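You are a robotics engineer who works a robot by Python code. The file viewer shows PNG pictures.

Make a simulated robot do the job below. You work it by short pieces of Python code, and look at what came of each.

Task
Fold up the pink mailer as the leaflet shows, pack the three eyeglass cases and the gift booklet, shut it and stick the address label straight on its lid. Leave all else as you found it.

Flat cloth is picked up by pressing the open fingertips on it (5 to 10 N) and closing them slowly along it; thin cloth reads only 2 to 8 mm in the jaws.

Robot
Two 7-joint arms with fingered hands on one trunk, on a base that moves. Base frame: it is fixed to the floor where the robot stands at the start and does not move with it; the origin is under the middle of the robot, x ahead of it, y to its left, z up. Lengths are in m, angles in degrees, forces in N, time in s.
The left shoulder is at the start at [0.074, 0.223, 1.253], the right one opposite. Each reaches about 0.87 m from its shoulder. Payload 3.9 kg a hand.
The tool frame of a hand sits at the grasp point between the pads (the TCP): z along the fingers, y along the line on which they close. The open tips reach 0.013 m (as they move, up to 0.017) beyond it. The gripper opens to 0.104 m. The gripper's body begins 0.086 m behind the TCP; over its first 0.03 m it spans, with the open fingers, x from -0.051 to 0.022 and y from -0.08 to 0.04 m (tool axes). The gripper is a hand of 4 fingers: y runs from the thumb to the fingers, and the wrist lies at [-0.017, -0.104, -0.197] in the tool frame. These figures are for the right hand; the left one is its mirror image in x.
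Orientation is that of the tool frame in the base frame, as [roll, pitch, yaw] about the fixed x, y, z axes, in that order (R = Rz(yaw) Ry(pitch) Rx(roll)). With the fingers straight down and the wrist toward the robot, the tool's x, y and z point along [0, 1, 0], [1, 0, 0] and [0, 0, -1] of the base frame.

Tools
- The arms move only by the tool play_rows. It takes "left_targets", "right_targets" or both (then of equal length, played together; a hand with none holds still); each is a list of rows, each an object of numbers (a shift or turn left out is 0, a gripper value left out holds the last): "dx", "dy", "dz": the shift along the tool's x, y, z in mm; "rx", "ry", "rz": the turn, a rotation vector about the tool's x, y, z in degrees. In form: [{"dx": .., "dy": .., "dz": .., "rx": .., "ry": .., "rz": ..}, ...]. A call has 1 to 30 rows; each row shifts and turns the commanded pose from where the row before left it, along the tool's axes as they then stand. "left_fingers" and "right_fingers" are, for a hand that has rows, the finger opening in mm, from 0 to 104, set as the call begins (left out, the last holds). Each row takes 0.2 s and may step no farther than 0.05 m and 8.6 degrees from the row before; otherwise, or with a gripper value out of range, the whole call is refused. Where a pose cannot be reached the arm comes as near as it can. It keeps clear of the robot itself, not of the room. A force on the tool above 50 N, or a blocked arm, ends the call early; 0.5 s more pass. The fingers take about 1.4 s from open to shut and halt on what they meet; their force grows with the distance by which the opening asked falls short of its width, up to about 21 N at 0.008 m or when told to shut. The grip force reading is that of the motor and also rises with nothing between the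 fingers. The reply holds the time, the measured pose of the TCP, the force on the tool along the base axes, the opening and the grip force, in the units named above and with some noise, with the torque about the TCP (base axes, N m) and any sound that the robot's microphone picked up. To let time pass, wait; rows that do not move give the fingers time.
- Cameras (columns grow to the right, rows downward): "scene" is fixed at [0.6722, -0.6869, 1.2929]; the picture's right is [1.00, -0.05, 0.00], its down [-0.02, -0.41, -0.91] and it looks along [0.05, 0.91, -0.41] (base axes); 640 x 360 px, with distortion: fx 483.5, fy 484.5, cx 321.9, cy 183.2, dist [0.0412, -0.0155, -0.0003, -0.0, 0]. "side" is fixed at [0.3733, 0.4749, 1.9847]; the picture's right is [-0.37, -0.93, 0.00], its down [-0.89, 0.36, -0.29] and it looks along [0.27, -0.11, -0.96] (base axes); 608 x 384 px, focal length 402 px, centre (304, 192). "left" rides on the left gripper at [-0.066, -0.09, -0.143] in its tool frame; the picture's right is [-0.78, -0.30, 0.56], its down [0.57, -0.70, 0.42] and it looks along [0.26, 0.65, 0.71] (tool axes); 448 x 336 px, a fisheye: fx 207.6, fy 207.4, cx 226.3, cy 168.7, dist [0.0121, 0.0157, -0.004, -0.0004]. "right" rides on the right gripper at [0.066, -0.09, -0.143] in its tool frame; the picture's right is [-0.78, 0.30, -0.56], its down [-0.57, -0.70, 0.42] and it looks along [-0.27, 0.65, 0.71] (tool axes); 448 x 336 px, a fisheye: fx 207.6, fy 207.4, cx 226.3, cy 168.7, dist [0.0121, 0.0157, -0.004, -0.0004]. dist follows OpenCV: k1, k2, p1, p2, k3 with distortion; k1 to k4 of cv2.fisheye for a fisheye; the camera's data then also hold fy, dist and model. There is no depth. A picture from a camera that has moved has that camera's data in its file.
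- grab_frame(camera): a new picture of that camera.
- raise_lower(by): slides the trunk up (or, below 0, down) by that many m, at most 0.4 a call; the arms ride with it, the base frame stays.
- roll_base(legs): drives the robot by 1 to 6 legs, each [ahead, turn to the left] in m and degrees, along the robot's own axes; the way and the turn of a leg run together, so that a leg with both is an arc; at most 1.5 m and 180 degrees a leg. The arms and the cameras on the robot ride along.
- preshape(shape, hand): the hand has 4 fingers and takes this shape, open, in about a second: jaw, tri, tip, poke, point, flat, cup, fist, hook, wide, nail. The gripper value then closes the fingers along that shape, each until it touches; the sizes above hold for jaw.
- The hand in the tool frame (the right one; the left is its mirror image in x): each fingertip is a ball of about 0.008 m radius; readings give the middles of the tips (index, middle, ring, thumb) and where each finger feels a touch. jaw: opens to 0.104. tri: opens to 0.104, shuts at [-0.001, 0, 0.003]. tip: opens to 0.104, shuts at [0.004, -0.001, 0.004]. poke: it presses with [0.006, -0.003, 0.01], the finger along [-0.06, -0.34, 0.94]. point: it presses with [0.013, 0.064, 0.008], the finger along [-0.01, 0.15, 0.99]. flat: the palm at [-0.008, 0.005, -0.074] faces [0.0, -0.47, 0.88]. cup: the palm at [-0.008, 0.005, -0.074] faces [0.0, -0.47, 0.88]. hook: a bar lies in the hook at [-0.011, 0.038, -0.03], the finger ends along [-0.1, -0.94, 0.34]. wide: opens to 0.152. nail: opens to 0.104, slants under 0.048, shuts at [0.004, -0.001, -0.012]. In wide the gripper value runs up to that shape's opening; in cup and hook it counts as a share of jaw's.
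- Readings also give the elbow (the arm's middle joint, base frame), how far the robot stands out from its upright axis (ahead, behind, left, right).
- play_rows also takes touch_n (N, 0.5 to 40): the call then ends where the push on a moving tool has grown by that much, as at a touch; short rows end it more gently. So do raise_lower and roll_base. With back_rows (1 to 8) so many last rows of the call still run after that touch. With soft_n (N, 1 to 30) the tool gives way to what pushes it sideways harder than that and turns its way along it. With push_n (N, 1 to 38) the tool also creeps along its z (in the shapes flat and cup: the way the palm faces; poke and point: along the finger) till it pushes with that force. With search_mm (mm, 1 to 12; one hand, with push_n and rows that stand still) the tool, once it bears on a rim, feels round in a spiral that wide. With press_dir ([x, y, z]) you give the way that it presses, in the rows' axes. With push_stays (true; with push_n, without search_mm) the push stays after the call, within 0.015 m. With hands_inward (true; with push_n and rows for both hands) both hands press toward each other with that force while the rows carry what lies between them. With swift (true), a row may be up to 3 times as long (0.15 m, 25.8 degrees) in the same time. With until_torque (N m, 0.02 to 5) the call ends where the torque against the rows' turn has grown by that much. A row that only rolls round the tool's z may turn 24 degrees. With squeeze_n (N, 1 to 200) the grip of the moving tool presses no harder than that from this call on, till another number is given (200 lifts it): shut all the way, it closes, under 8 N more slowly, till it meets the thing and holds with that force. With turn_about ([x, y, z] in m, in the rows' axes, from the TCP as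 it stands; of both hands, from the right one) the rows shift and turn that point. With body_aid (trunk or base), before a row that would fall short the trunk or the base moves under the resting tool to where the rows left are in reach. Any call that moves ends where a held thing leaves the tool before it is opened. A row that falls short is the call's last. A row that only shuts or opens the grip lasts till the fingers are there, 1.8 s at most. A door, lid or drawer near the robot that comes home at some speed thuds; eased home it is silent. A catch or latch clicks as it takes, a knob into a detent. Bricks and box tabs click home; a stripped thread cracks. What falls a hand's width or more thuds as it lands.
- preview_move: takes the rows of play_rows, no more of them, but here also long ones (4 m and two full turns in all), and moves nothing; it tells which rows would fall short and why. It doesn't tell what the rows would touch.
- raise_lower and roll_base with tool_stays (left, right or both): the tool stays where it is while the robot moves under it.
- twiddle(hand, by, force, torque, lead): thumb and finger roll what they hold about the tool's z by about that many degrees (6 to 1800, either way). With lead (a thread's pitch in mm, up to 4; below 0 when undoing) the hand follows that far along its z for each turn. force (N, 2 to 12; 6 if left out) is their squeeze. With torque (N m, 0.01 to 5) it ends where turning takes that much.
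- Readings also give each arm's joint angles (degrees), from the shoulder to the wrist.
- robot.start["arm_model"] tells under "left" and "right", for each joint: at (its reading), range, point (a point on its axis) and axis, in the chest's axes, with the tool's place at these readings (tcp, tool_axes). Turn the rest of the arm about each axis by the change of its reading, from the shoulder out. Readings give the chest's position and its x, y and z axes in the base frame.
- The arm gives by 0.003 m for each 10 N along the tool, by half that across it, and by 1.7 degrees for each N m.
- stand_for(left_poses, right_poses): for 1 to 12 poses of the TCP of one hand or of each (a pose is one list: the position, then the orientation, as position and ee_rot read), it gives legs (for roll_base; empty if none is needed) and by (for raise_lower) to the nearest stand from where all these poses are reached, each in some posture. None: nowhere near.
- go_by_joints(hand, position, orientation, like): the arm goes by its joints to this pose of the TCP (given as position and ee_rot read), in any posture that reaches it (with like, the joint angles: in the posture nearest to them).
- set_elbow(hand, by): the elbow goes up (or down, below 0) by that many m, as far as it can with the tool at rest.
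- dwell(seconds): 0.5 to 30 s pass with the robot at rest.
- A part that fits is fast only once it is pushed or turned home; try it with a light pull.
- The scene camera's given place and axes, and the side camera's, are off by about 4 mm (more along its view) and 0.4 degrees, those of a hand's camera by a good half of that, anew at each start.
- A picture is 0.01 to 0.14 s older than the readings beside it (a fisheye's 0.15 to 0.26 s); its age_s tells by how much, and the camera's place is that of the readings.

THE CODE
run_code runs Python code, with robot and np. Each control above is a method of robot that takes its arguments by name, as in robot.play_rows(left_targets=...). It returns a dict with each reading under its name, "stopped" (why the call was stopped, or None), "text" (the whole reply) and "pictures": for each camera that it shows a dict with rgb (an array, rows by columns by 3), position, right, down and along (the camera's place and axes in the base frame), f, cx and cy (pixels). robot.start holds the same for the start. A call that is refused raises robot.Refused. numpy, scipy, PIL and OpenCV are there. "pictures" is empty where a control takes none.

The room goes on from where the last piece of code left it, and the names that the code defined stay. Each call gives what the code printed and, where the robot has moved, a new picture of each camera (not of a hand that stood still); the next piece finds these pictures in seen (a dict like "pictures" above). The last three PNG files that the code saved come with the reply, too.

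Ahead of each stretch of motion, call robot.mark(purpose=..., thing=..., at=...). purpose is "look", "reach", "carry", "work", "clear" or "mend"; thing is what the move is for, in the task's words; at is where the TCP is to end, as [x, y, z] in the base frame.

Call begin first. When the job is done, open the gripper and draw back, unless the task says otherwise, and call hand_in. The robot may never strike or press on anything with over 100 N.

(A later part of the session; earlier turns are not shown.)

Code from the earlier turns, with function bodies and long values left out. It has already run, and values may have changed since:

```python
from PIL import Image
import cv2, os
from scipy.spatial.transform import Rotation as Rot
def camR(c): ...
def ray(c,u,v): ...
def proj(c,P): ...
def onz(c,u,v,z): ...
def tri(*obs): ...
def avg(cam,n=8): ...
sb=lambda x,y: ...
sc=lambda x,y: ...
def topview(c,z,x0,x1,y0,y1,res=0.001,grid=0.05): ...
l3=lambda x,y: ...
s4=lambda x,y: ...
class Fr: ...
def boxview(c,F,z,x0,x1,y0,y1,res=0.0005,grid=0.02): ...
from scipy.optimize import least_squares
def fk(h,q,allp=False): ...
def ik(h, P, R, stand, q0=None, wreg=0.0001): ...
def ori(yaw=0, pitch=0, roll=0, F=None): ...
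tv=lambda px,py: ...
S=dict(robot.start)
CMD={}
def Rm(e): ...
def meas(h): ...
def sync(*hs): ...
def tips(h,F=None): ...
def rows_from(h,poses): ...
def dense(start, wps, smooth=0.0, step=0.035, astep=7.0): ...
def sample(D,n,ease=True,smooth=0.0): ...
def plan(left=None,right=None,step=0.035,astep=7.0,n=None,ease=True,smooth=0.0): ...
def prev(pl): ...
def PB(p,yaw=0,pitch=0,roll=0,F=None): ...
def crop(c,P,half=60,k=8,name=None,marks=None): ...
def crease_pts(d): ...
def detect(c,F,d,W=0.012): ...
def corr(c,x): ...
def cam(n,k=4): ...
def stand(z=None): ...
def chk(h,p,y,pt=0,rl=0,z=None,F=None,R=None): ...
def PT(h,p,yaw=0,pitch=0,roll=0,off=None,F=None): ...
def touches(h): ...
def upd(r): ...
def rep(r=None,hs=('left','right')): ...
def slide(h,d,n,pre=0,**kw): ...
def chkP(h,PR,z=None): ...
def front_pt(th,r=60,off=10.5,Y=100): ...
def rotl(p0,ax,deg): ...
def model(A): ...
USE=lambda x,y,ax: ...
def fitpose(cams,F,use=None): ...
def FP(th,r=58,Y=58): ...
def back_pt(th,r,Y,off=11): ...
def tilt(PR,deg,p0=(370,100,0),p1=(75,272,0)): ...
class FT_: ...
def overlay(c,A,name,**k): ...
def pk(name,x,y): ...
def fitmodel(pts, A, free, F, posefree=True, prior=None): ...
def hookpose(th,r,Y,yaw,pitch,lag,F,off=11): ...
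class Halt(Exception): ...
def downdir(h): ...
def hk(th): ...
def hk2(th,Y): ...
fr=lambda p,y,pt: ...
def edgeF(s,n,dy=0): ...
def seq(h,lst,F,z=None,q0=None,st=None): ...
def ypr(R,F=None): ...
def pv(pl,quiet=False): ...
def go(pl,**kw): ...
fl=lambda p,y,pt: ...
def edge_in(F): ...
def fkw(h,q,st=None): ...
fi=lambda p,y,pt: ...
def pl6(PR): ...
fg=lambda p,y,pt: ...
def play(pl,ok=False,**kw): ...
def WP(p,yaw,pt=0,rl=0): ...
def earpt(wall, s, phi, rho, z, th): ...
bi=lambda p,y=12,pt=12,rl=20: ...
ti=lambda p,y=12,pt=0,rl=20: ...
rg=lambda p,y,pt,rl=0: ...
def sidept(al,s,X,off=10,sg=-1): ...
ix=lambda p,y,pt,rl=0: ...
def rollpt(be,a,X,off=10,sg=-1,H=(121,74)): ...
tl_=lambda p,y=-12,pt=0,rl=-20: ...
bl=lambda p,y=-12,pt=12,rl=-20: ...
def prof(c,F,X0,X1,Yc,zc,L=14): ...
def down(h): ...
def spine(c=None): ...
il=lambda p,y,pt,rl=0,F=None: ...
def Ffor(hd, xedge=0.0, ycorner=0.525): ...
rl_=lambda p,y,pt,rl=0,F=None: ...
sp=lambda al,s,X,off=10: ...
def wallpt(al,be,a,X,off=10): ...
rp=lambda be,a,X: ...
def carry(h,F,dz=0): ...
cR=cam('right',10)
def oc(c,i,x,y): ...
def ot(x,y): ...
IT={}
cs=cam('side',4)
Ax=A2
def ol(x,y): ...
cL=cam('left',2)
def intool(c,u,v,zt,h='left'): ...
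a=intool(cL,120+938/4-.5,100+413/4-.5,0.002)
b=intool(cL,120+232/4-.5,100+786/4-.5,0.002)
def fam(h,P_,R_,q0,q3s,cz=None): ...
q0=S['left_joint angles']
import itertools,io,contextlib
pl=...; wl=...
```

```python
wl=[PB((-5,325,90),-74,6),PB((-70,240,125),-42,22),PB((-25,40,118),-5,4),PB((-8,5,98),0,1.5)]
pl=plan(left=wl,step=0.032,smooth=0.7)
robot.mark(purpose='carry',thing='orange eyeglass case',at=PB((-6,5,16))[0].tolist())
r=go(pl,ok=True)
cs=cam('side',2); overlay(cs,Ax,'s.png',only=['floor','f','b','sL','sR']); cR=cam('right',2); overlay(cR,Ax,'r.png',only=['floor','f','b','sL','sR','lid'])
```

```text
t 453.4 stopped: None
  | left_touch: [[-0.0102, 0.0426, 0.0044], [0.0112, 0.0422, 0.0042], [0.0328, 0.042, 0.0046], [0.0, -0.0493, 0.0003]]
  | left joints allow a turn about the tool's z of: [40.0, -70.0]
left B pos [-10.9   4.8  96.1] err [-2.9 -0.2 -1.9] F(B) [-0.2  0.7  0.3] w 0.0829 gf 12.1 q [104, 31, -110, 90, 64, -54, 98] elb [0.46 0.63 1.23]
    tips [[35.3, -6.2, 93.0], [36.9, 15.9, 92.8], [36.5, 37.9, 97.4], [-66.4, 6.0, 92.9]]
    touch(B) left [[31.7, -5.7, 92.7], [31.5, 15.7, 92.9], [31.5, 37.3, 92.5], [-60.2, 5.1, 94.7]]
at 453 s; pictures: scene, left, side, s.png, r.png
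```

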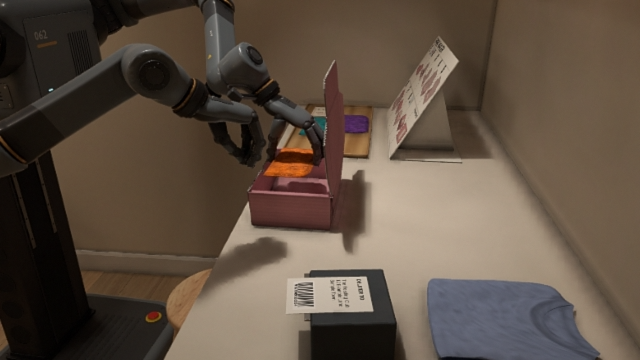

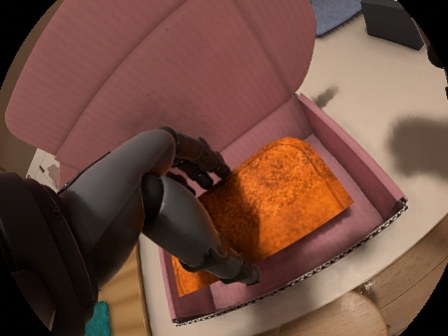

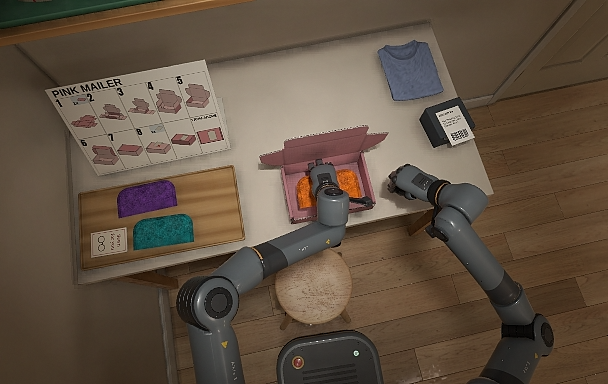

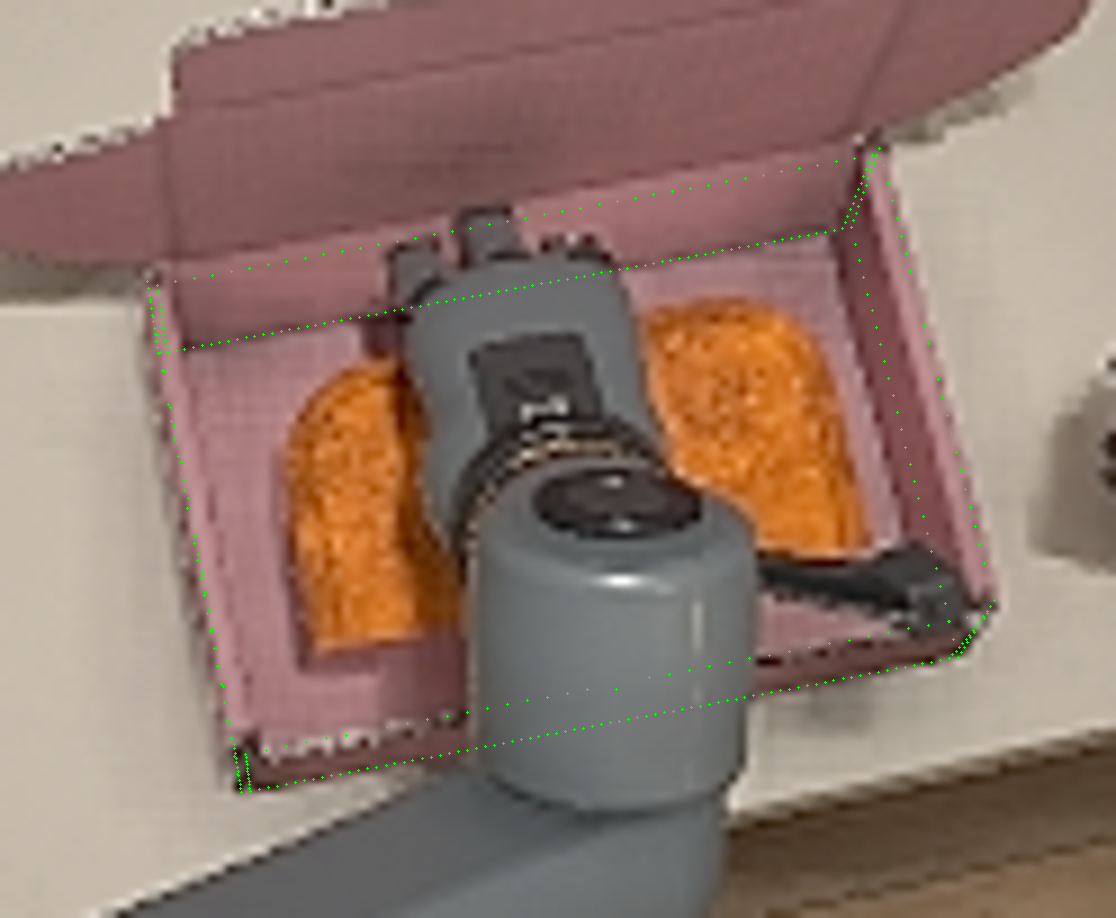

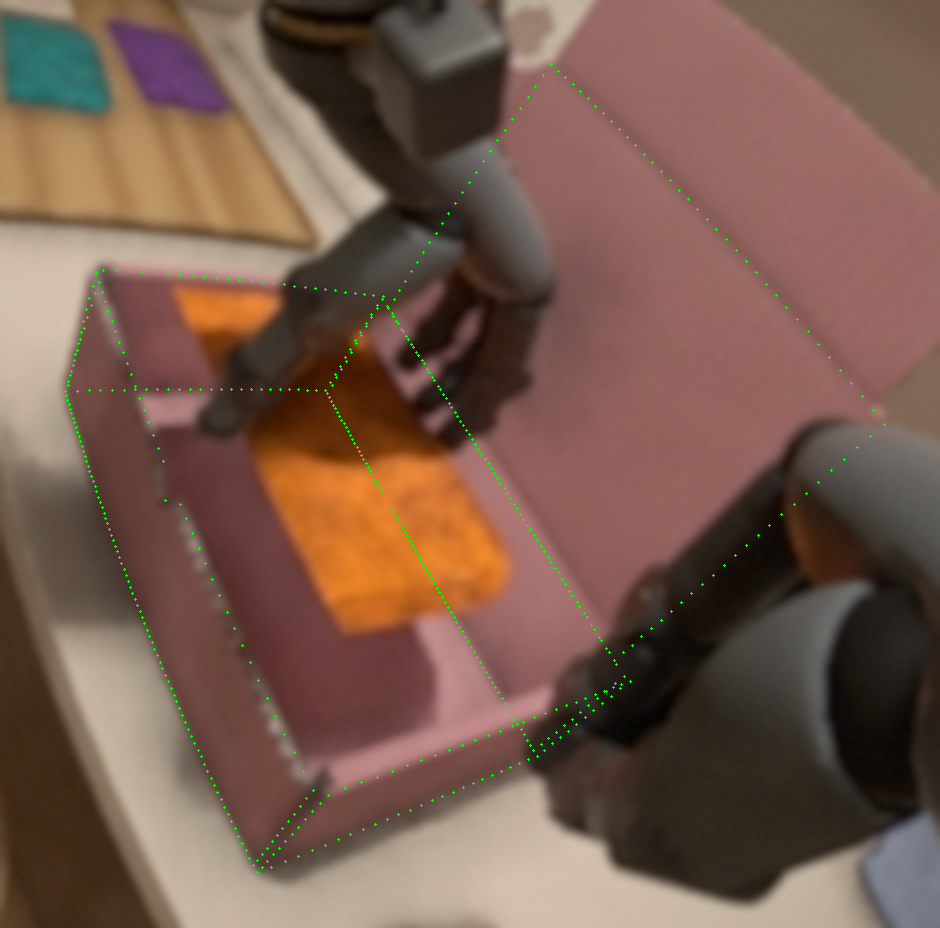

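```python
def items(c,keys,seed=seed):
    res=0.0005; x0,x1,y0,y1=0.60,0.98,0.48,1.06
    im=topview(c,0.8105,x0,x1,y0,y1,res=res,grid=0)
    hsv=cv2.cvtColor(cv2.GaussianBlur(im,(0,0),2),cv2.COLOR_RGB2HSV).astype(int); H_,S_,V_=hsv[...,0],hsv[...,1],hsv[...,2]
    masks={'teal':(H_>65)&(H_<100)&(S_>90),'purple':(H_>125)&(H_<165)&(S_>70),'booklet':(S_<75)&(V_>110)}
    for k in keys:
        m=cv2.morphologyEx(masks[k].astype(np.uint8),cv2.MORPH_CLOSE,np.ones((9,9)))
        n,lab=cv2.connectedComponents(m); l=lab[int((x1-seed[k][0])/res),int((y1-seed[k][1])/res)]
        ys,xs=np.nonzero(lab==l); (cx,cy),(w,h),a=cv2.minAreaRect(np.stack([xs,ys],1).astype(np.float32))
        bx=cv2.boxPoints(((cx,cy),(w,h),a)); W=np.stack([x1-bx[:,1]*res,y1-bx[:,0]*res],1); e1=W[1]-W[0]; e2=W[2]-W[1]
        sh,lg=(e1,e2) if np.linalg.norm(e1)<np.linalg.norm(e2) else (e2,e1)
        hd=np.degrees(np.arctan2(sh[1],sh[0])); hd=(hd+135)%180-135
        IT[k]=dict(c=W.mean(0),yaw=hd,w=np.linalg.norm(sh),l=np.linalg.norm(lg)); print(k,W.mean(0).round(4),round(hd,1),round(np.linalg.norm(sh)*1000,1),round(np.linalg.norm(lg)*1000,1))
items(cam('side',6),['teal','purple','booklet'])
def toolview(c,z,name,h='left',L=0.11):
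    # plan view aligned with the hand: up = tool y, marks at the fingertips
    P,R=meas(h); f=R[:,1].copy(); f[2]=0; f/=np.linalg.norm(f); l=np.array([-f[1],f[0],0]); res=0.00025
    a=np.arange(0.085,-0.085,-res); b=np.arange(L,-L,-res); A_,B_=np.meshgrid(a,b,indexing='ij')
    W=np.array([P[0],P[1],z])+A_[...,None]*f+B_[...,None]*l
    uv=proj(c,W.reshape(-1,3)).reshape(*A_.shape,2).astype(np.float32)
    im=(255*(cv2.remap(c['rgb'],uv[...,0].copy(),uv[...,1].copy(),cv2.INTER_CUBIC)/255.)**0.8).astype(np.uint8)
    for v in range(-80,81,10):
        y=int((0.085-v/1000)/res); cv2.line(im,(0,y),(14,y),(255,255,0),1); cv2.line(im,(im.shape[1]-14,y),(im.shape[1],y),(255,255,0),1); cv2.putText(im,str(v),(16,y+4),0,0.4,(255,255,0),1)
    for t in tips(h): d=t-P; cv2.circle(im,(int((L-d@l)/res),int((0.085-d@f)/res)),28,(0,255,0),1)
    Image.fromarray(im).save(name)
sync('left')
r=go(plan(left=[PB((-2,5,75),0,1.5),PB((-2,5,16),0,1.5)],step=0.024),ok=True)
r=play({'left':[CMD['left']]*2},lf=98,ok=True,show=False); print(r['stopped'])
t=IT['teal']
wl=[PB((-3,5,100),0,1.5),PB((-20,170,118),-1,1.5),WP([t['c'][0]-0.005,t['c'][1]-0.06,0.885],t['yaw'],1.5),WP([*t['c'],0.845],t['yaw'],1.5)]
robot.mark(purpose='reach',thing='teal eyeglass case',at=[*t['c'],0.815])
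pl=plan(left=wl,step=0.038,smooth=0.7)
if pv(pl):
    r=play({'left':pl['left'][:4]},show=False,ok=True); r=play({'left':pl['left'][4:]},lf=104)
    cL=cam('left',3); toolview(cL,0.8095,'t.png')
```

```text
teal [0.7464 0.7799] -13.4 88.8 175.8
purple [0.8645 0.7984] -8.8 89.8 175.6
booklet [0.773 0.937] -11.7 73.3 104.3
t 454.9 stopped: None
  | left_touch: [[-0.0111, 0.0417, 0.0042], [0.0108, 0.0423, 0.0047], [0.0338, 0.0424, 0.0036], [-0.0003, -0.0493, 0.0006]]
  | left joints allow a turn about the tool's z of: [40.0, -60.0]
left B pos [-1.5  6.1 15.1] err [ 0.5  1.1 -0.9] F(B) [1.  0.1 0. ] w 0.083 gf 12.1 q [96, 24, -114, 82, 56, -50, 104] elb [0.47 0.61 1.18]
    tips [[44.8, -4.6, 12.4], [46.3, 17.5, 12.2], [44.7, 39.8, 16.4], [-56.7, 6.9, 11.7]]
    touch(B) left [[40.3, -5.1, 12.2], [41.0, 16.8, 11.7], [41.1, 39.8, 12.9], [-50.7, 5.9, 13.0]]
None
17 rows; every row is in reach
t 460.7 stopped: None
  | left joints allow a turn about the tool's z of: [0.0, -150.0]
left B pos [-31.2 504.1  46. ] err [-1.8  2.4  1.5] F(B) [-0.2 -0.2 -0.3] w 0.1035 gf 0.0 q [89, 89, -122, 99, 65, -17, 52] elb [0.35 0.91 1.22]
    tips [[27.3, 490.0, 44.5], [28.9, 512.5, 44.0], [30.2, 536.4, 47.8], [-91.1, 506.9, 43.3]]
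at 461 s; pictures: scene, left, side, t.png
```

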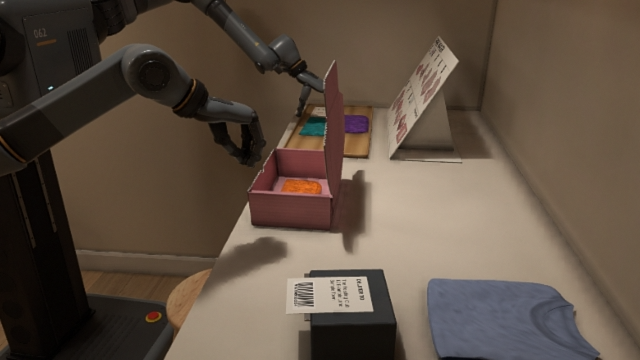

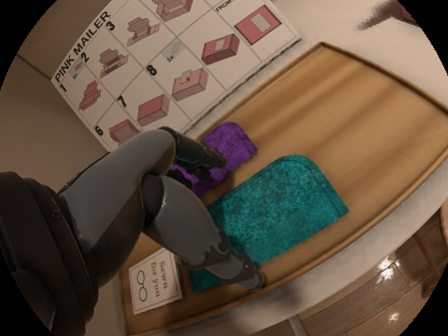

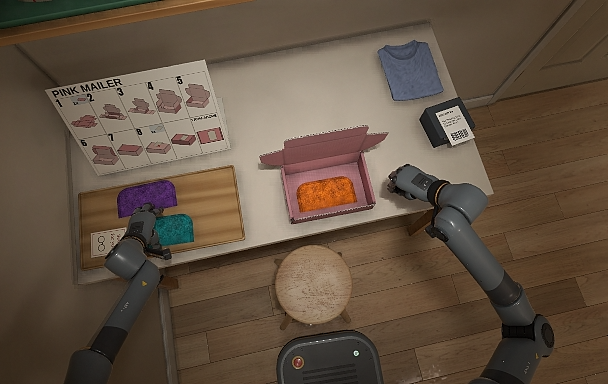

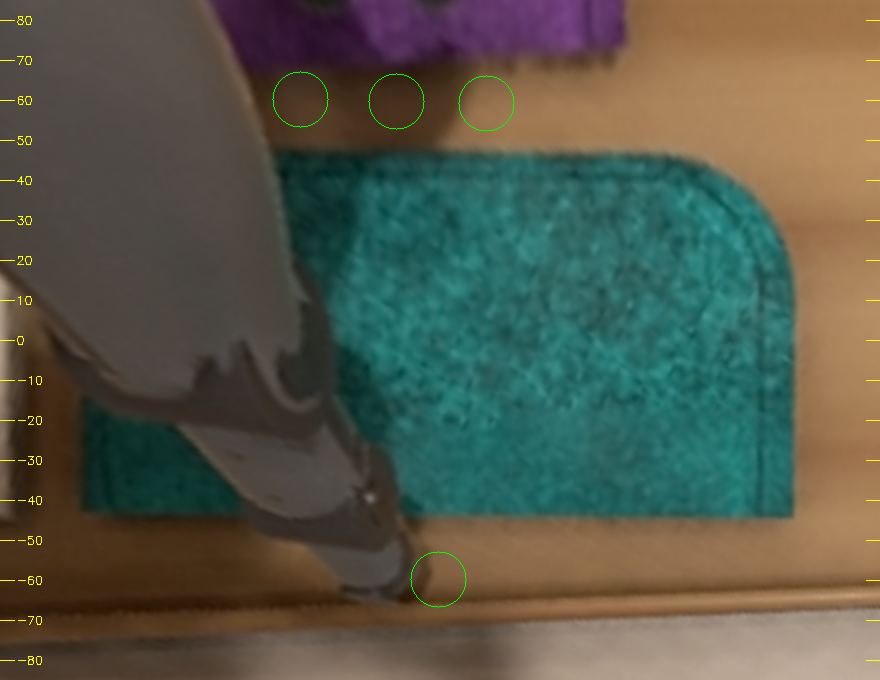

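```python
def grip(fw,lf0,zmax=0.8168,sq=12,close=60,pre=None):
    sync('left'); P,R=CMD['left']; f=R[:,1].copy(); f[2]=0; f/=np.linalg.norm(f); Q=P+f*fw/1000
    r=go(plan(left=[(np.r_[Q[:2],0.832],R),(np.r_[Q[:2],0.8175],R)],n=3,ease=False),lf=lf0,show=False)
    r=play({'left':[CMD['left']]*3},push_n=4)
    if meas('left')[0][2]>zmax: raise Halt('tips not down')
    r=play({'left':[CMD['left']]*3},lf=close,squeeze_n=sq,ok=True)
    P,R=CMD['left']
    r=go(plan(left=[(P+[0,0,0.03],R)],n=4),ok=True); return r
r=grip(1.5,96)
cL=cam('left',2); toolview(cL,meas('left')[0][2]-0.003,'t.png')
```

```text
t 462.5 stopped: None
  | left_mean force: [0.18, 0.17, 1.86]
  | left_touch: [-, [0.0095, 0.0573, 0.0132], -, [0.0003, -0.0569, 0.0091]]
  | right_mean force: [0.24, 0.22, 0.06]
  | left joints allow a turn about the tool's z of: [0.0, -150.0]
left B pos [-29.6 500.4  15.5] err [0. 0. 0.] F(B) [0.2 0.4 3.3] w 0.0953 gf 0.0 q [82, 86, -119, 96, 56, -14, 59] elb [0.36 0.9  1.2 ]
    tips [[25.0, 486.1, 13.2], [25.7, 509.1, 13.1], [27.3, 532.5, 17.5], [-85.9, 503.2, 11.3]]
    touch(B) left [None, [28.4, 507.6, 4.1], None, [-86.1, 503.1, 4.7]]
t 463.6 stopped: None
  | left_mean force: [0.79, -0.1, 3.19]
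  | left_touch: [[-0.0107, 0.0346, 0.0042], [0.0112, 0.0378, 0.0068], -, [0.0002, -0.056, 0.001]]
  | right_mean force: [0.15, 0.34, 0.06]
  | left joints allow a turn about the tool's z of: [0.0, -150.0]
left B pos [-29.1 501.3  15.6] err [0.4 0.9 0.1] F(B) [-0.3  0.3  3.9] w 0.0875 gf 12.0 q [82, 87, -119, 96, 56, -14, 60] elb [0.36 0.9  1.2 ]
    tips [[10.3, 489.5, 13.4], [12.9, 510.7, 13.2], [17.3, 532.9, 17.6], [-91.5, 503.8, 13.1]]
    touch(B) left [[5.1, 489.2, 12.6], [9.3, 510.9, 10.1], None, [-85.0, 503.9, 12.6]]
t 464.9 stopped: None
  | left_touch: [[-0.0099, 0.034, 0.0045], [0.011, 0.0349, 0.0037], [0.0328, 0.0347, 0.0041], [0.0009, -0.057, 0.0025]]
  | left joints allow a turn about the tool's z of: [0.0, -150.0]
left B pos [-30.  502.4  44. ] err [-0.5  1.9 -1.5] F(B) [0.4 0.3 0.5] w 0.0763 gf 12.1 q [88, 89, -121, 99, 64, -18, 52] elb [0.35 0.91 1.22]
    tips [[8.7, 491.1, 41.3], [11.4, 511.8, 40.9], [11.2, 533.9, 44.8], [-92.5, 504.6, 42.0]]
    touch(B) left [[3.7, 491.2, 40.4], [5.3, 512.0, 41.3], [6.0, 533.8, 40.9], [-86.9, 505.5, 39.9]]
at 465 s; pictures: scene, left, side, t.png
```

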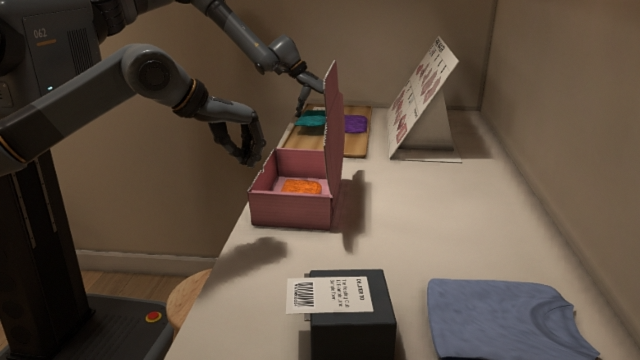

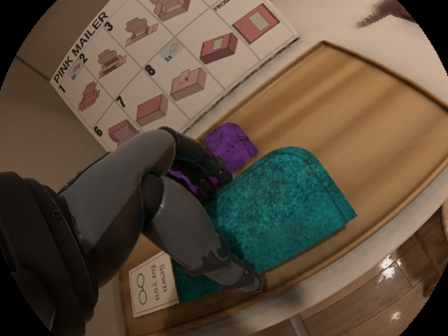

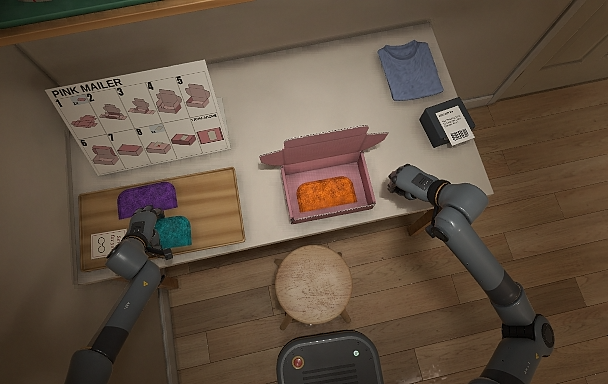

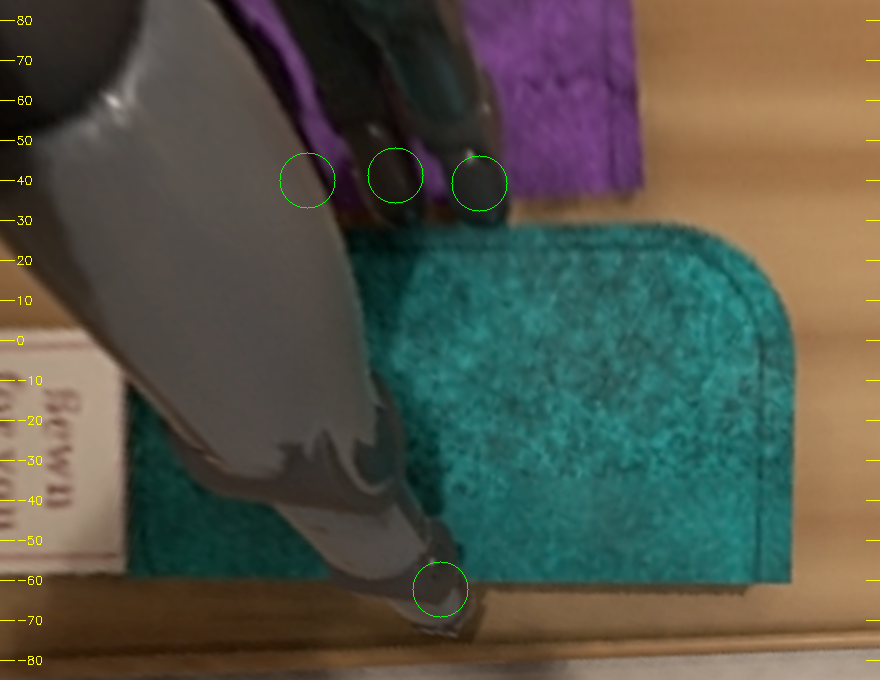

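```python
sync('left'); P,R=CMD['left']
wl=[(P+np.array([-0.004,-0.03,0.035]),R),PB((-14,190,120),-1,1.5),PB((-3,30,118),0,1.5),PB((4,0,98),0,1.5),PB((5,0,70),0,1.5),PB((5,0,25),0,1.5)]
pl=plan(left=wl,step=0.034,smooth=0.6)
robot.mark(purpose='carry',thing='teal eyeglass case',at=wl[-1][0].tolist())
r=go(pl,ok=True)
cL=cam('left',2); toolview(cL,meas('left')[0][2]-0.003,'t.png',L=0.13)
```

```text
t 469.4 stopped: None
  | left_touch: [[-0.0104, 0.0337, 0.0039], [0.0106, 0.0347, 0.0037], [0.0332, 0.035, 0.0038], [0.0004, -0.057, 0.0034]]
  | left joints allow a turn about the tool's z of: [40.0, -60.0]
left B pos [ 3.9  1.2 24.6] err [-1.1  1.2 -0.4] F(B) [-0.4 -0.6  0.7] w 0.0758 gf 12.0 q [91, 24, -107, 79, 55, -53, 98] elb [0.47 0.62 1.16]
    tips [[43.0, -8.8, 21.8], [44.9, 12.0, 21.4], [44.0, 34.1, 25.3], [-57.0, 1.3, 22.8]]
    touch(B) left [[37.6, -9.4, 21.6], [38.7, 11.6, 21.8], [39.1, 34.2, 21.8], [-53.0, 1.8, 19.7]]
at 469 s; pictures: scene, left, side, t.png
```

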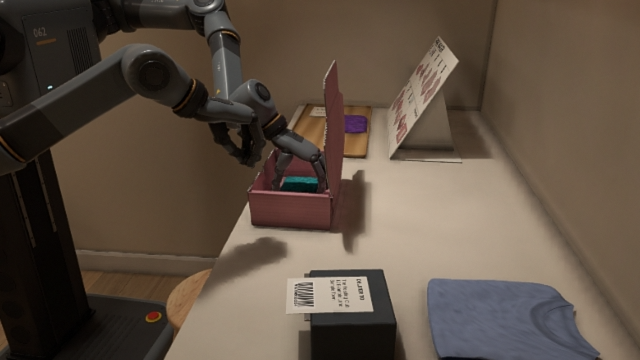

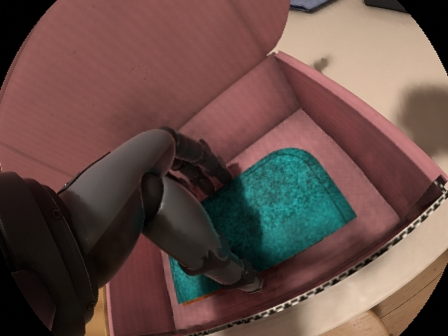

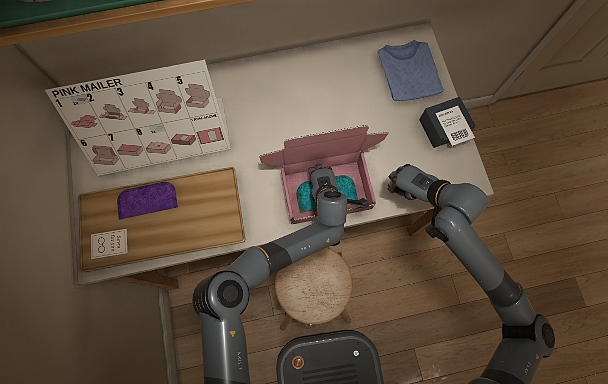

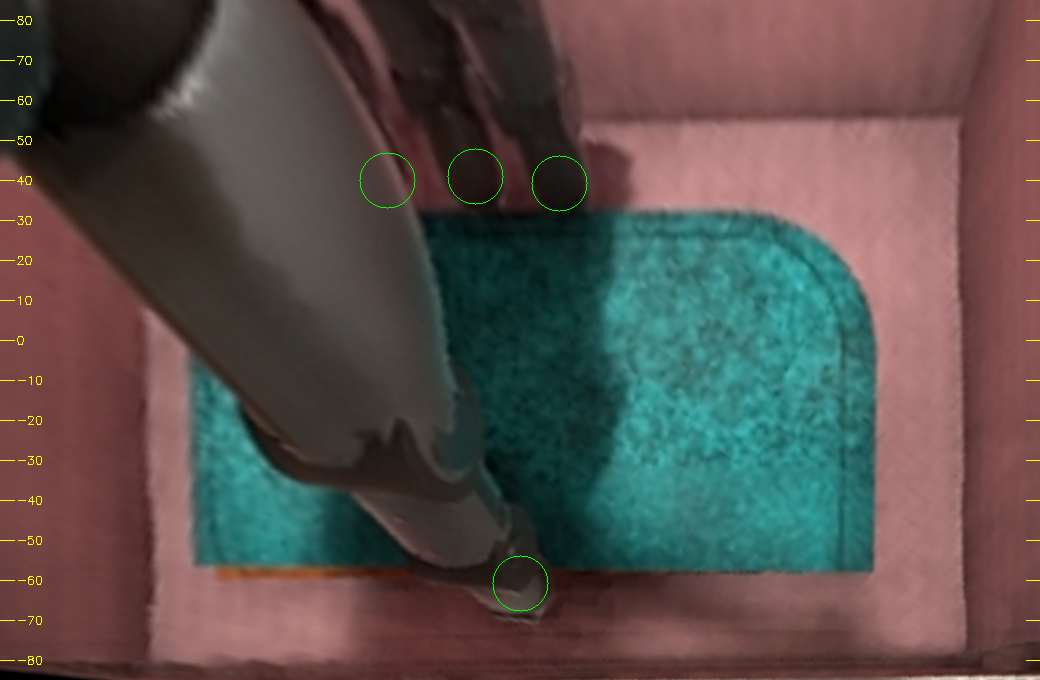

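```python
items(cam('side',4),['purple','booklet'])
sync('left')
robot.mark(purpose='clear',thing='teal eyeglass case',at=PB((-3,0,100))[0].tolist())
r=go(plan(left=[PB((-3,1,24),0,1.5)],n=2,ease=False),lf=98,ok=True,show=False); print(r['stopped'])
t=IT['purple']; f=np.array([np.cos(np.radians(t['yaw'])),np.sin(np.radians(t['yaw']))]); c0=t['c']-f*0.004
wl=[PB((-3,3,100),0,1.5),PB((-16,170,118),0,1.5),PB((10,300,110),1,1.5),WP([c0[0]-0.02,c0[1]-0.05,0.88],t['yaw'],1.5),WP([*c0,0.843],t['yaw'],1.5)]
robot.mark(purpose='reach',thing='purple eyeglass case',at=[*t['c'],0.815])
pl=plan(left=wl,step=0.038,smooth=0.7)
r=go(pl,ok=True)
cL=cam('left',3); toolview(cL,0.8125,'t.png')
```

```text
purple [0.8595 0.7989] -9.4 89.7 175.4
booklet [0.7687 0.9379] -11.9 72.9 104.5
None
t 474.4 stopped: None
  | left joints allow a turn about the tool's z of: [0.0, 0.0]
left B pos [ 73.8 541.9  38.1] err [-0.4  0.5 -4.4] F(B) [-0.5 -0.6  0.2] w 0.0935 gf 0.1 q [78, 68, -104, 62, 104, -25, 14] elb [0.43 0.84 1.17]
    tips [[129.2, 531.6, 36.0], [130.8, 554.9, 35.4], [129.8, 577.5, 39.4], [16.7, 540.5, 34.9]]
at 474 s; pictures: scene, left, side, t.png
```

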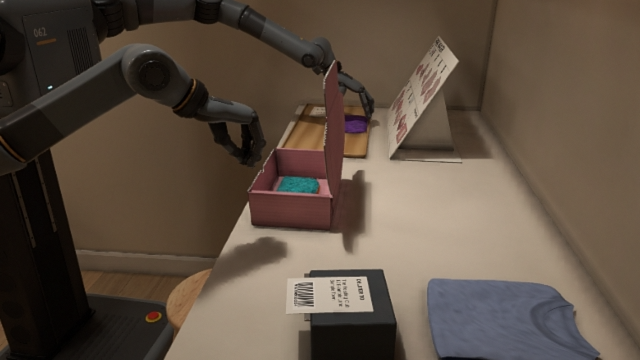

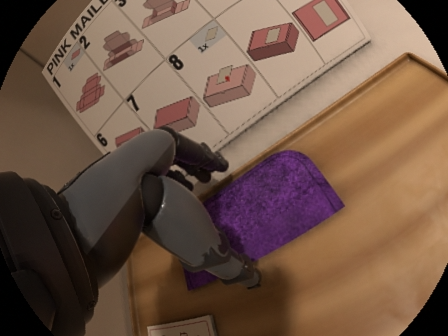

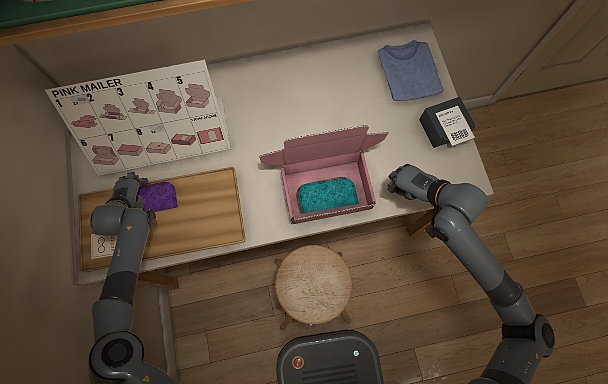

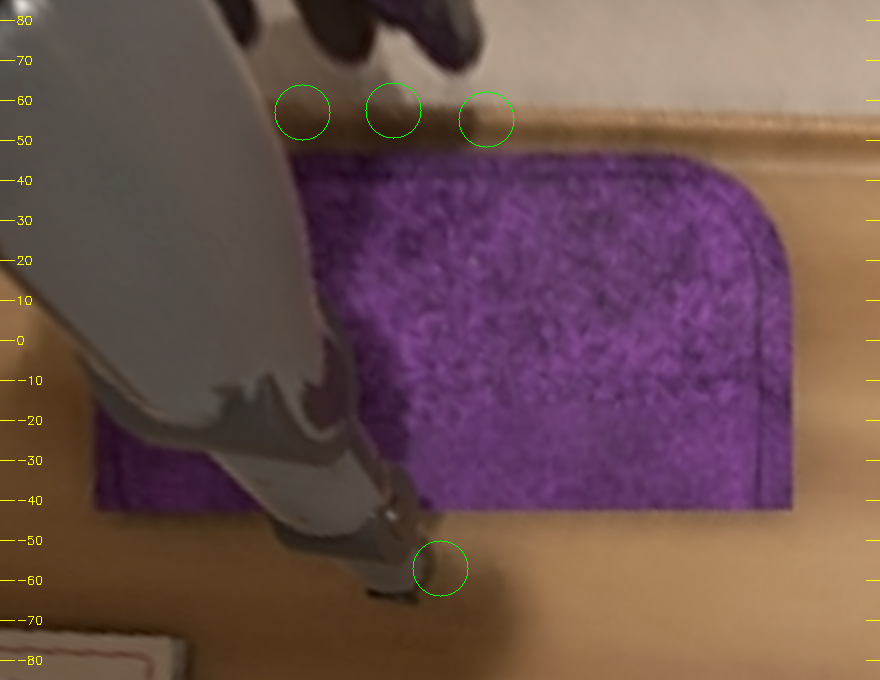

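```python
sync('left'); P,R=CMD['left']; f3=R[:,1].copy(); f3[2]=0; f3/=np.linalg.norm(f3); Pp=P.copy()
Rn=ori(IT['purple']['yaw'],-1.0)
robot.mark(purpose='work',thing='purple eyeglass case (draw it off the tray rim)',at=np.r_[(P-f3*0.042)[:2],0.824].tolist())
r=go(plan(left=[(np.r_[(P-f3*0.015)[:2],0.827],Rn)],n=2,ease=False),show=False)
r=play({'left':[CMD['left']]*2},push_n=2.5)
P,R=CMD['left']
r=play({'left':[(P-f3*0.0065*(i+1),R) for i in range(4)]},push_n=2.5)
cL=cam('left',3); toolview(cL,0.8115,'t.png')
```

```text
t 476.0 stopped: None
  | left_mean force: [0.33, -0.43, 0.08]
  | right_mean force: [0.28, 0.04, -0.34]
  | left joints allow a turn about the tool's z of: [0.0, 0.0]
left B pos [ 58.  540.5  27.5] err [0. 0. 0.] F(B) [-0.7 -0.3  1.2] w 0.0935 gf 0.0 q [79, 69, -108, 64, 104, -26, 16] elb [0.42 0.84 1.17]
    tips [[113.3, 530.2, 22.7], [114.8, 553.6, 22.2], [114.0, 576.2, 26.5], [0.8, 539.1, 27.0]]
t 477.3 stopped: None
  | left_touch: [-, [0.01, 0.0604, 0.0121], -, -]
  | left joints allow a turn about the tool's z of: [0.0, 0.0]
left B pos [ 32.6 540.6  24.9] err [0. 0. 0.] F(B) [1.2 0.3 3.3] w 0.0944 gf 0.1 q [82, 74, -112, 74, 96, -22, 25] elb [0.4  0.86 1.18]
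    tips [[87.9, 530.4, 20.4], [90.7, 552.5, 19.9], [88.6, 576.3, 24.2], [-24.6, 539.1, 24.1]]
    touch(B) left [None, [92.6, 552.2, 12.0], None, None]
at 477 s; pictures: scene, left, side, t.png
```

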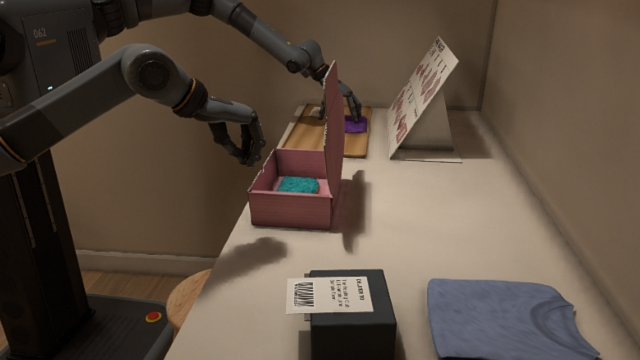

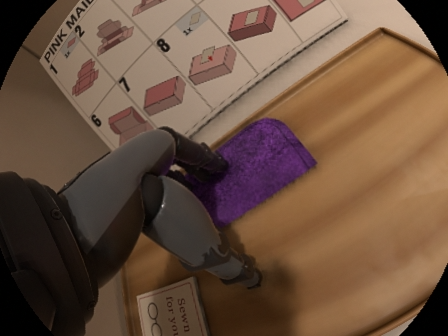

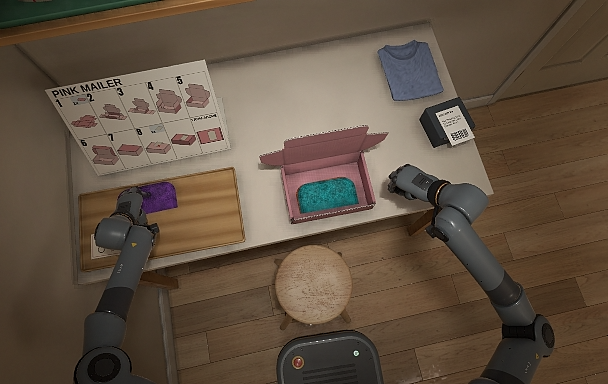

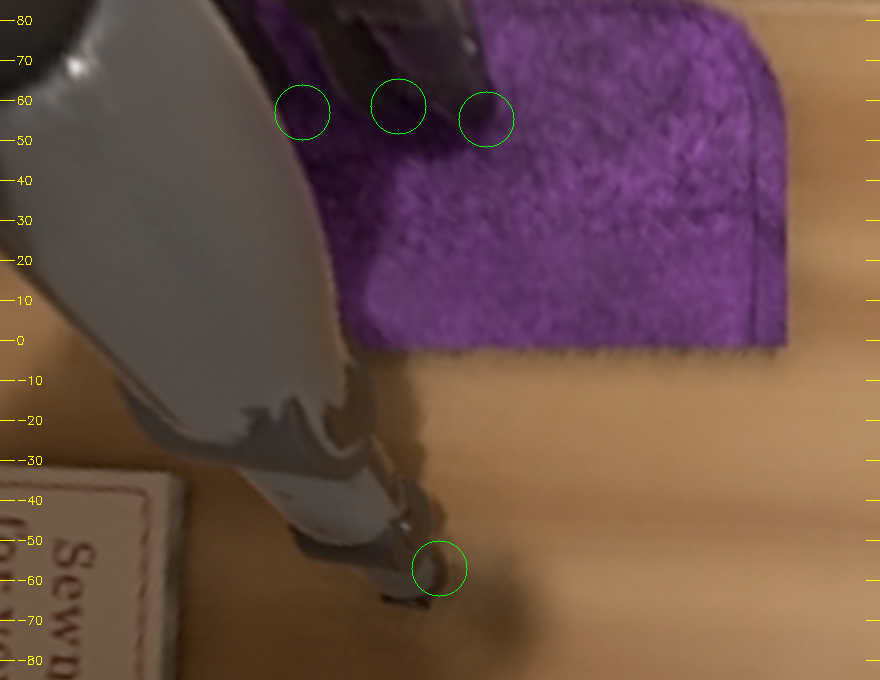

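```python
sync('left'); P,R=CMD['left']; Rn=ori(IT['purple']['yaw'],1.5)
tgt=Pp+f3*(0.0545-0.0675)
robot.mark(purpose='mend',thing='purple eyeglass case (draw it off the tray rim)',at=np.r_[(tgt-f3*0.02)[:2],0.814].tolist())
r=go(plan(left=[(np.r_[(P+f3*0.008)[:2],0.830],R),(np.r_[tgt[:2],0.828],Rn),(np.r_[tgt[:2],0.824],Rn)],n=4,ease=False),lf=120,show=False)
r=play({'left':[CMD['left']]*3},push_n=2.5); print('tips y',((tips('left')-Pp)@f3*1000).round(1))
```

```text
t 479.7 stopped: None
  | left_mean force: [-0.16, 0.1, 0.23]
  | right_mean force: [0.06, 0.28, 0.12]
  | left joints allow a turn about the tool's z of: [0.0, 0.0]
left B pos [ 61.2 539.6  18.9] err [0. 0. 0.] F(B) [-0.   0.1 -1. ] w 0.1163 gf 0.0 q [78, 69, -108, 65, 101, -22, 19] elb [0.42 0.84 1.17]
    tips [[125.6, 527.8, 19.3], [129.2, 552.1, 21.2], [128.5, 576.8, 24.7], [-6.9, 538.0, 20.1]]
tips y [ 51.5  55.6  55.6 -80.8]
at 480 s; pictures: scene, left, side
```

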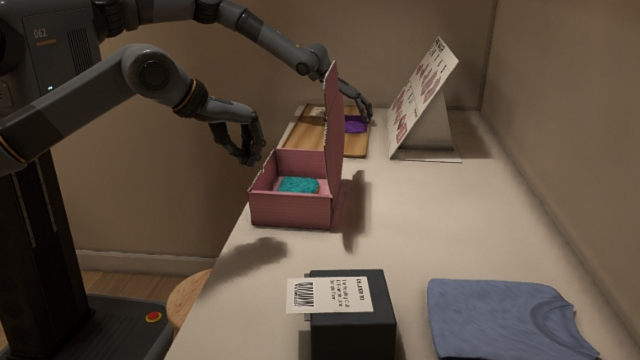

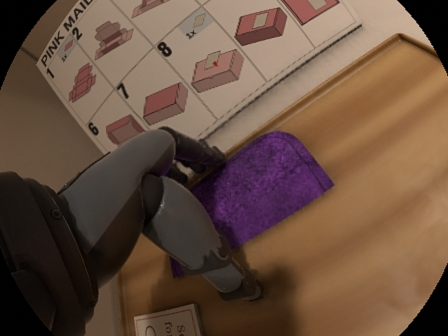

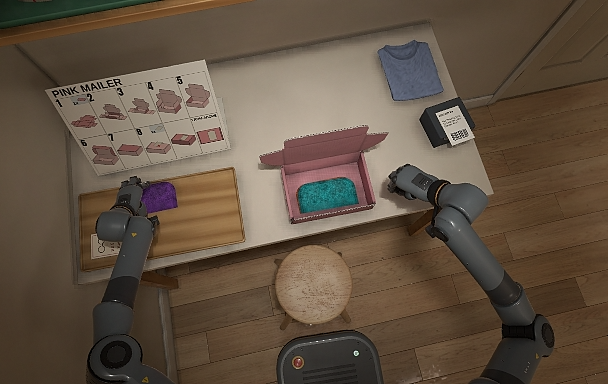

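```python
P,R=CMD['left']
r=play({'left':[(P,R)]*2+[(P-f3*0.004*(i+1),R) for i in range(5)]},push_n=3); print('tips y',((tips('left')-Pp)@f3*1000).round(1))
cL=cam('left',3); toolview(cL,0.8105,'t.png')
```

```text
t 481.5 stopped: None
  | left_touch: [-, [0.012, 0.0687, 0.0059], -, -]
  | left joints allow a turn about the tool's z of: [0.0, 0.0]
left B pos [ 41.1 540.3  16.7] err [0. 0. 0.] F(B) [ 1.1 -0.9  2. ] w 0.1202 gf 0.1 q [79, 73, -112, 73, 93, -18, 27] elb [0.41 0.86 1.18]
    tips [[108.0, 528.5, 20.5], [110.6, 552.3, 19.5], [108.6, 577.4, 22.8], [-27.0, 539.0, 17.5]]
    touch(B) left [None, [109.7, 553.9, 12.7], None, None]
tips y [  33.9   37.1   35.6 -100.9]
at 482 s; pictures: scene, left, side, t.png
```

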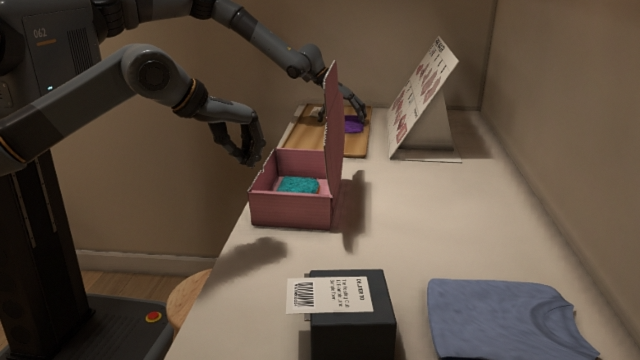

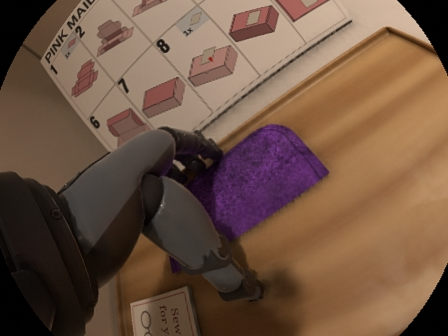

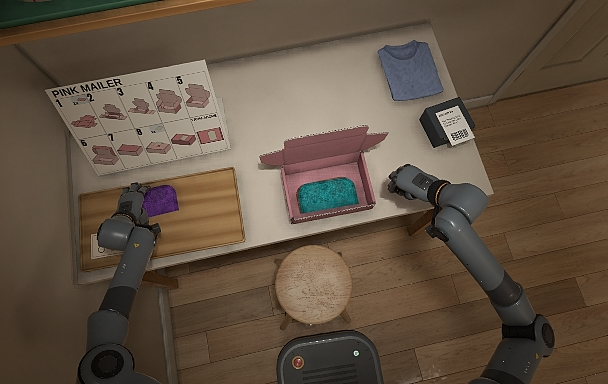

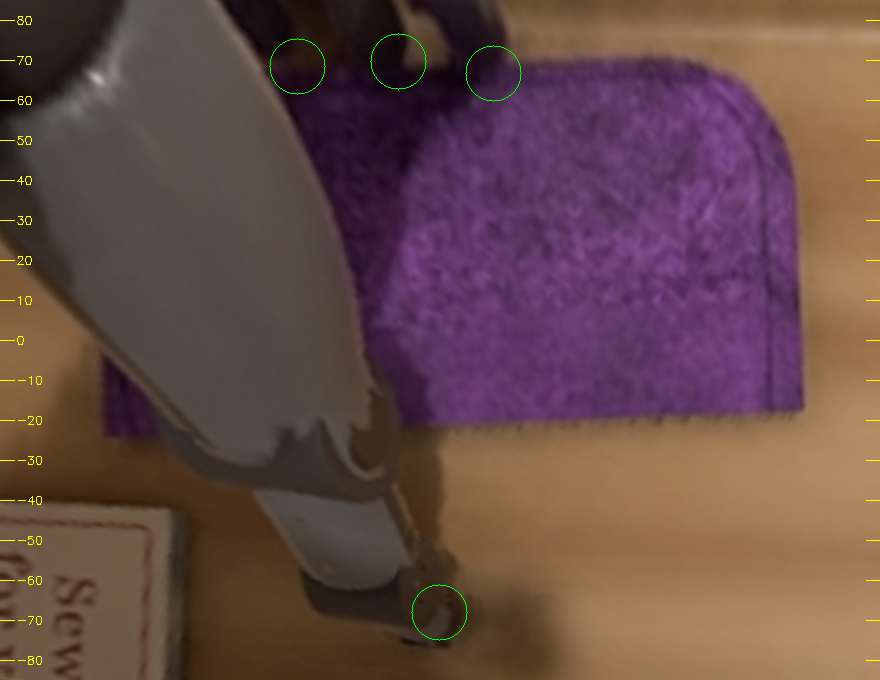

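```python
sync('left'); P,R=CMD['left']; Rn=ori(IT['purple']['yaw']+2,1.0); tgt=Pp+f3*(-0.0145)
robot.mark(purpose='reach',thing='purple eyeglass case',at=np.r_[tgt[:2],0.815].tolist())
r=go(plan(left=[(np.r_[(P+f3*0.004)[:2],0.8245],R),(np.r_[tgt[:2],0.826],Rn)],n=3,ease=False),lf=104,show=False)
r=go(plan(left=[(np.r_[tgt[:2],0.819],Rn)],n=1),show=False)
r=play({'left':[CMD['left']]*4},push_n=4); print('tips y',((tips('left')-Pp)@f3*1000).round(1))
if meas('left')[0][2]<0.8172:
    r=play({'left':[CMD['left']]*3},lf=60,squeeze_n=12,ok=True)
    P,R=CMD['left']
    r=go(plan(left=[(P+[0,0,0.03],R)],n=4),ok=True)
cL=cam('left',2); toolview(cL,meas('left')[0][2]-0.003,'t.png')
```

```text
t 484.9 stopped: None
  | left_mean force: [-0.3, 0.07, 2.55]
  | left_touch: [-, [0.0115, 0.063, 0.0136], -, -]
  | right_mean force: [-0.13, 0.09, 0.04]
  | left joints allow a turn about the tool's z of: [0.0, 0.0]
left B pos [ 59.7 541.6  15.4] err [0. 0. 0.] F(B) [-1.2 -0.4  3.1] w 0.1032 gf 0.1 q [78, 69, -109, 66, 97, -21, 25] elb [0.42 0.85 1.17]
    tips [[118.4, 533.3, 13.5], [118.2, 555.8, 12.2], [117.8, 580.5, 16.6], [-0.1, 538.0, 12.5]]
    touch(B) left [None, [122.2, 556.9, 3.2], None, None]
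tips y [ 44.3  44.8  45.  -74. ]
t 486.0 stopped: None
  | left_mean force: [-0.13, -0.2, 3.9]
  | left_touch: [[-0.0113, 0.0408, 0.0051], [0.0126, 0.0448, 0.0086], [0.0339, 0.0417, 0.0042], [0.0001, -0.0501, 0.0031]]
  | right_mean force: [0.05, -0.21, 0.09]
  | left joints allow a turn about the tool's z of: [0.0, 0.0]
left B pos [ 58.  540.7  16.6] err [-1.7 -0.9  1.2] F(B) [-1.   0.2  6. ] w 0.0888 gf 12.0 q [78, 69, -109, 66, 97, -21, 25] elb [0.42 0.84 1.16]
    tips [[104.7, 532.4, 12.1], [105.9, 555.3, 13.2], [103.2, 578.0, 17.3], [2.3, 538.1, 13.0]]
    touch(B) left [[99.6, 532.0, 12.3], [102.1, 556.1, 8.8], [97.6, 577.1, 13.1], [8.1, 537.7, 12.5]]
t 487.2 stopped: None
  | left_touch: [[-0.0113, 0.0416, 0.0038], [0.0112, 0.0412, 0.0049], [0.0325, 0.0407, 0.0051], [-0.0004, -0.0503, 0.0032]]
  | left joints allow a turn about the tool's z of: [0.0, 0.0]
left B pos [ 59.5 541.1  42.8] err [-0.2 -0.5 -2.6] F(B) [-0.8  0.  -0.4] w 0.0849 gf 11.9 q [80, 72, -108, 69, 96, -24, 25] elb [0.41 0.85 1.18]
    tips [[106.1, 533.0, 39.6], [105.8, 555.1, 39.8], [102.4, 576.9, 42.9], [3.8, 538.6, 39.4]]
    touch(B) left [[101.8, 532.3, 39.7], [100.0, 554.8, 38.5], [98.2, 576.0, 38.3], [9.4, 537.6, 38.8]]
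at 487 s; pictures: scene, left, side, t.png
```

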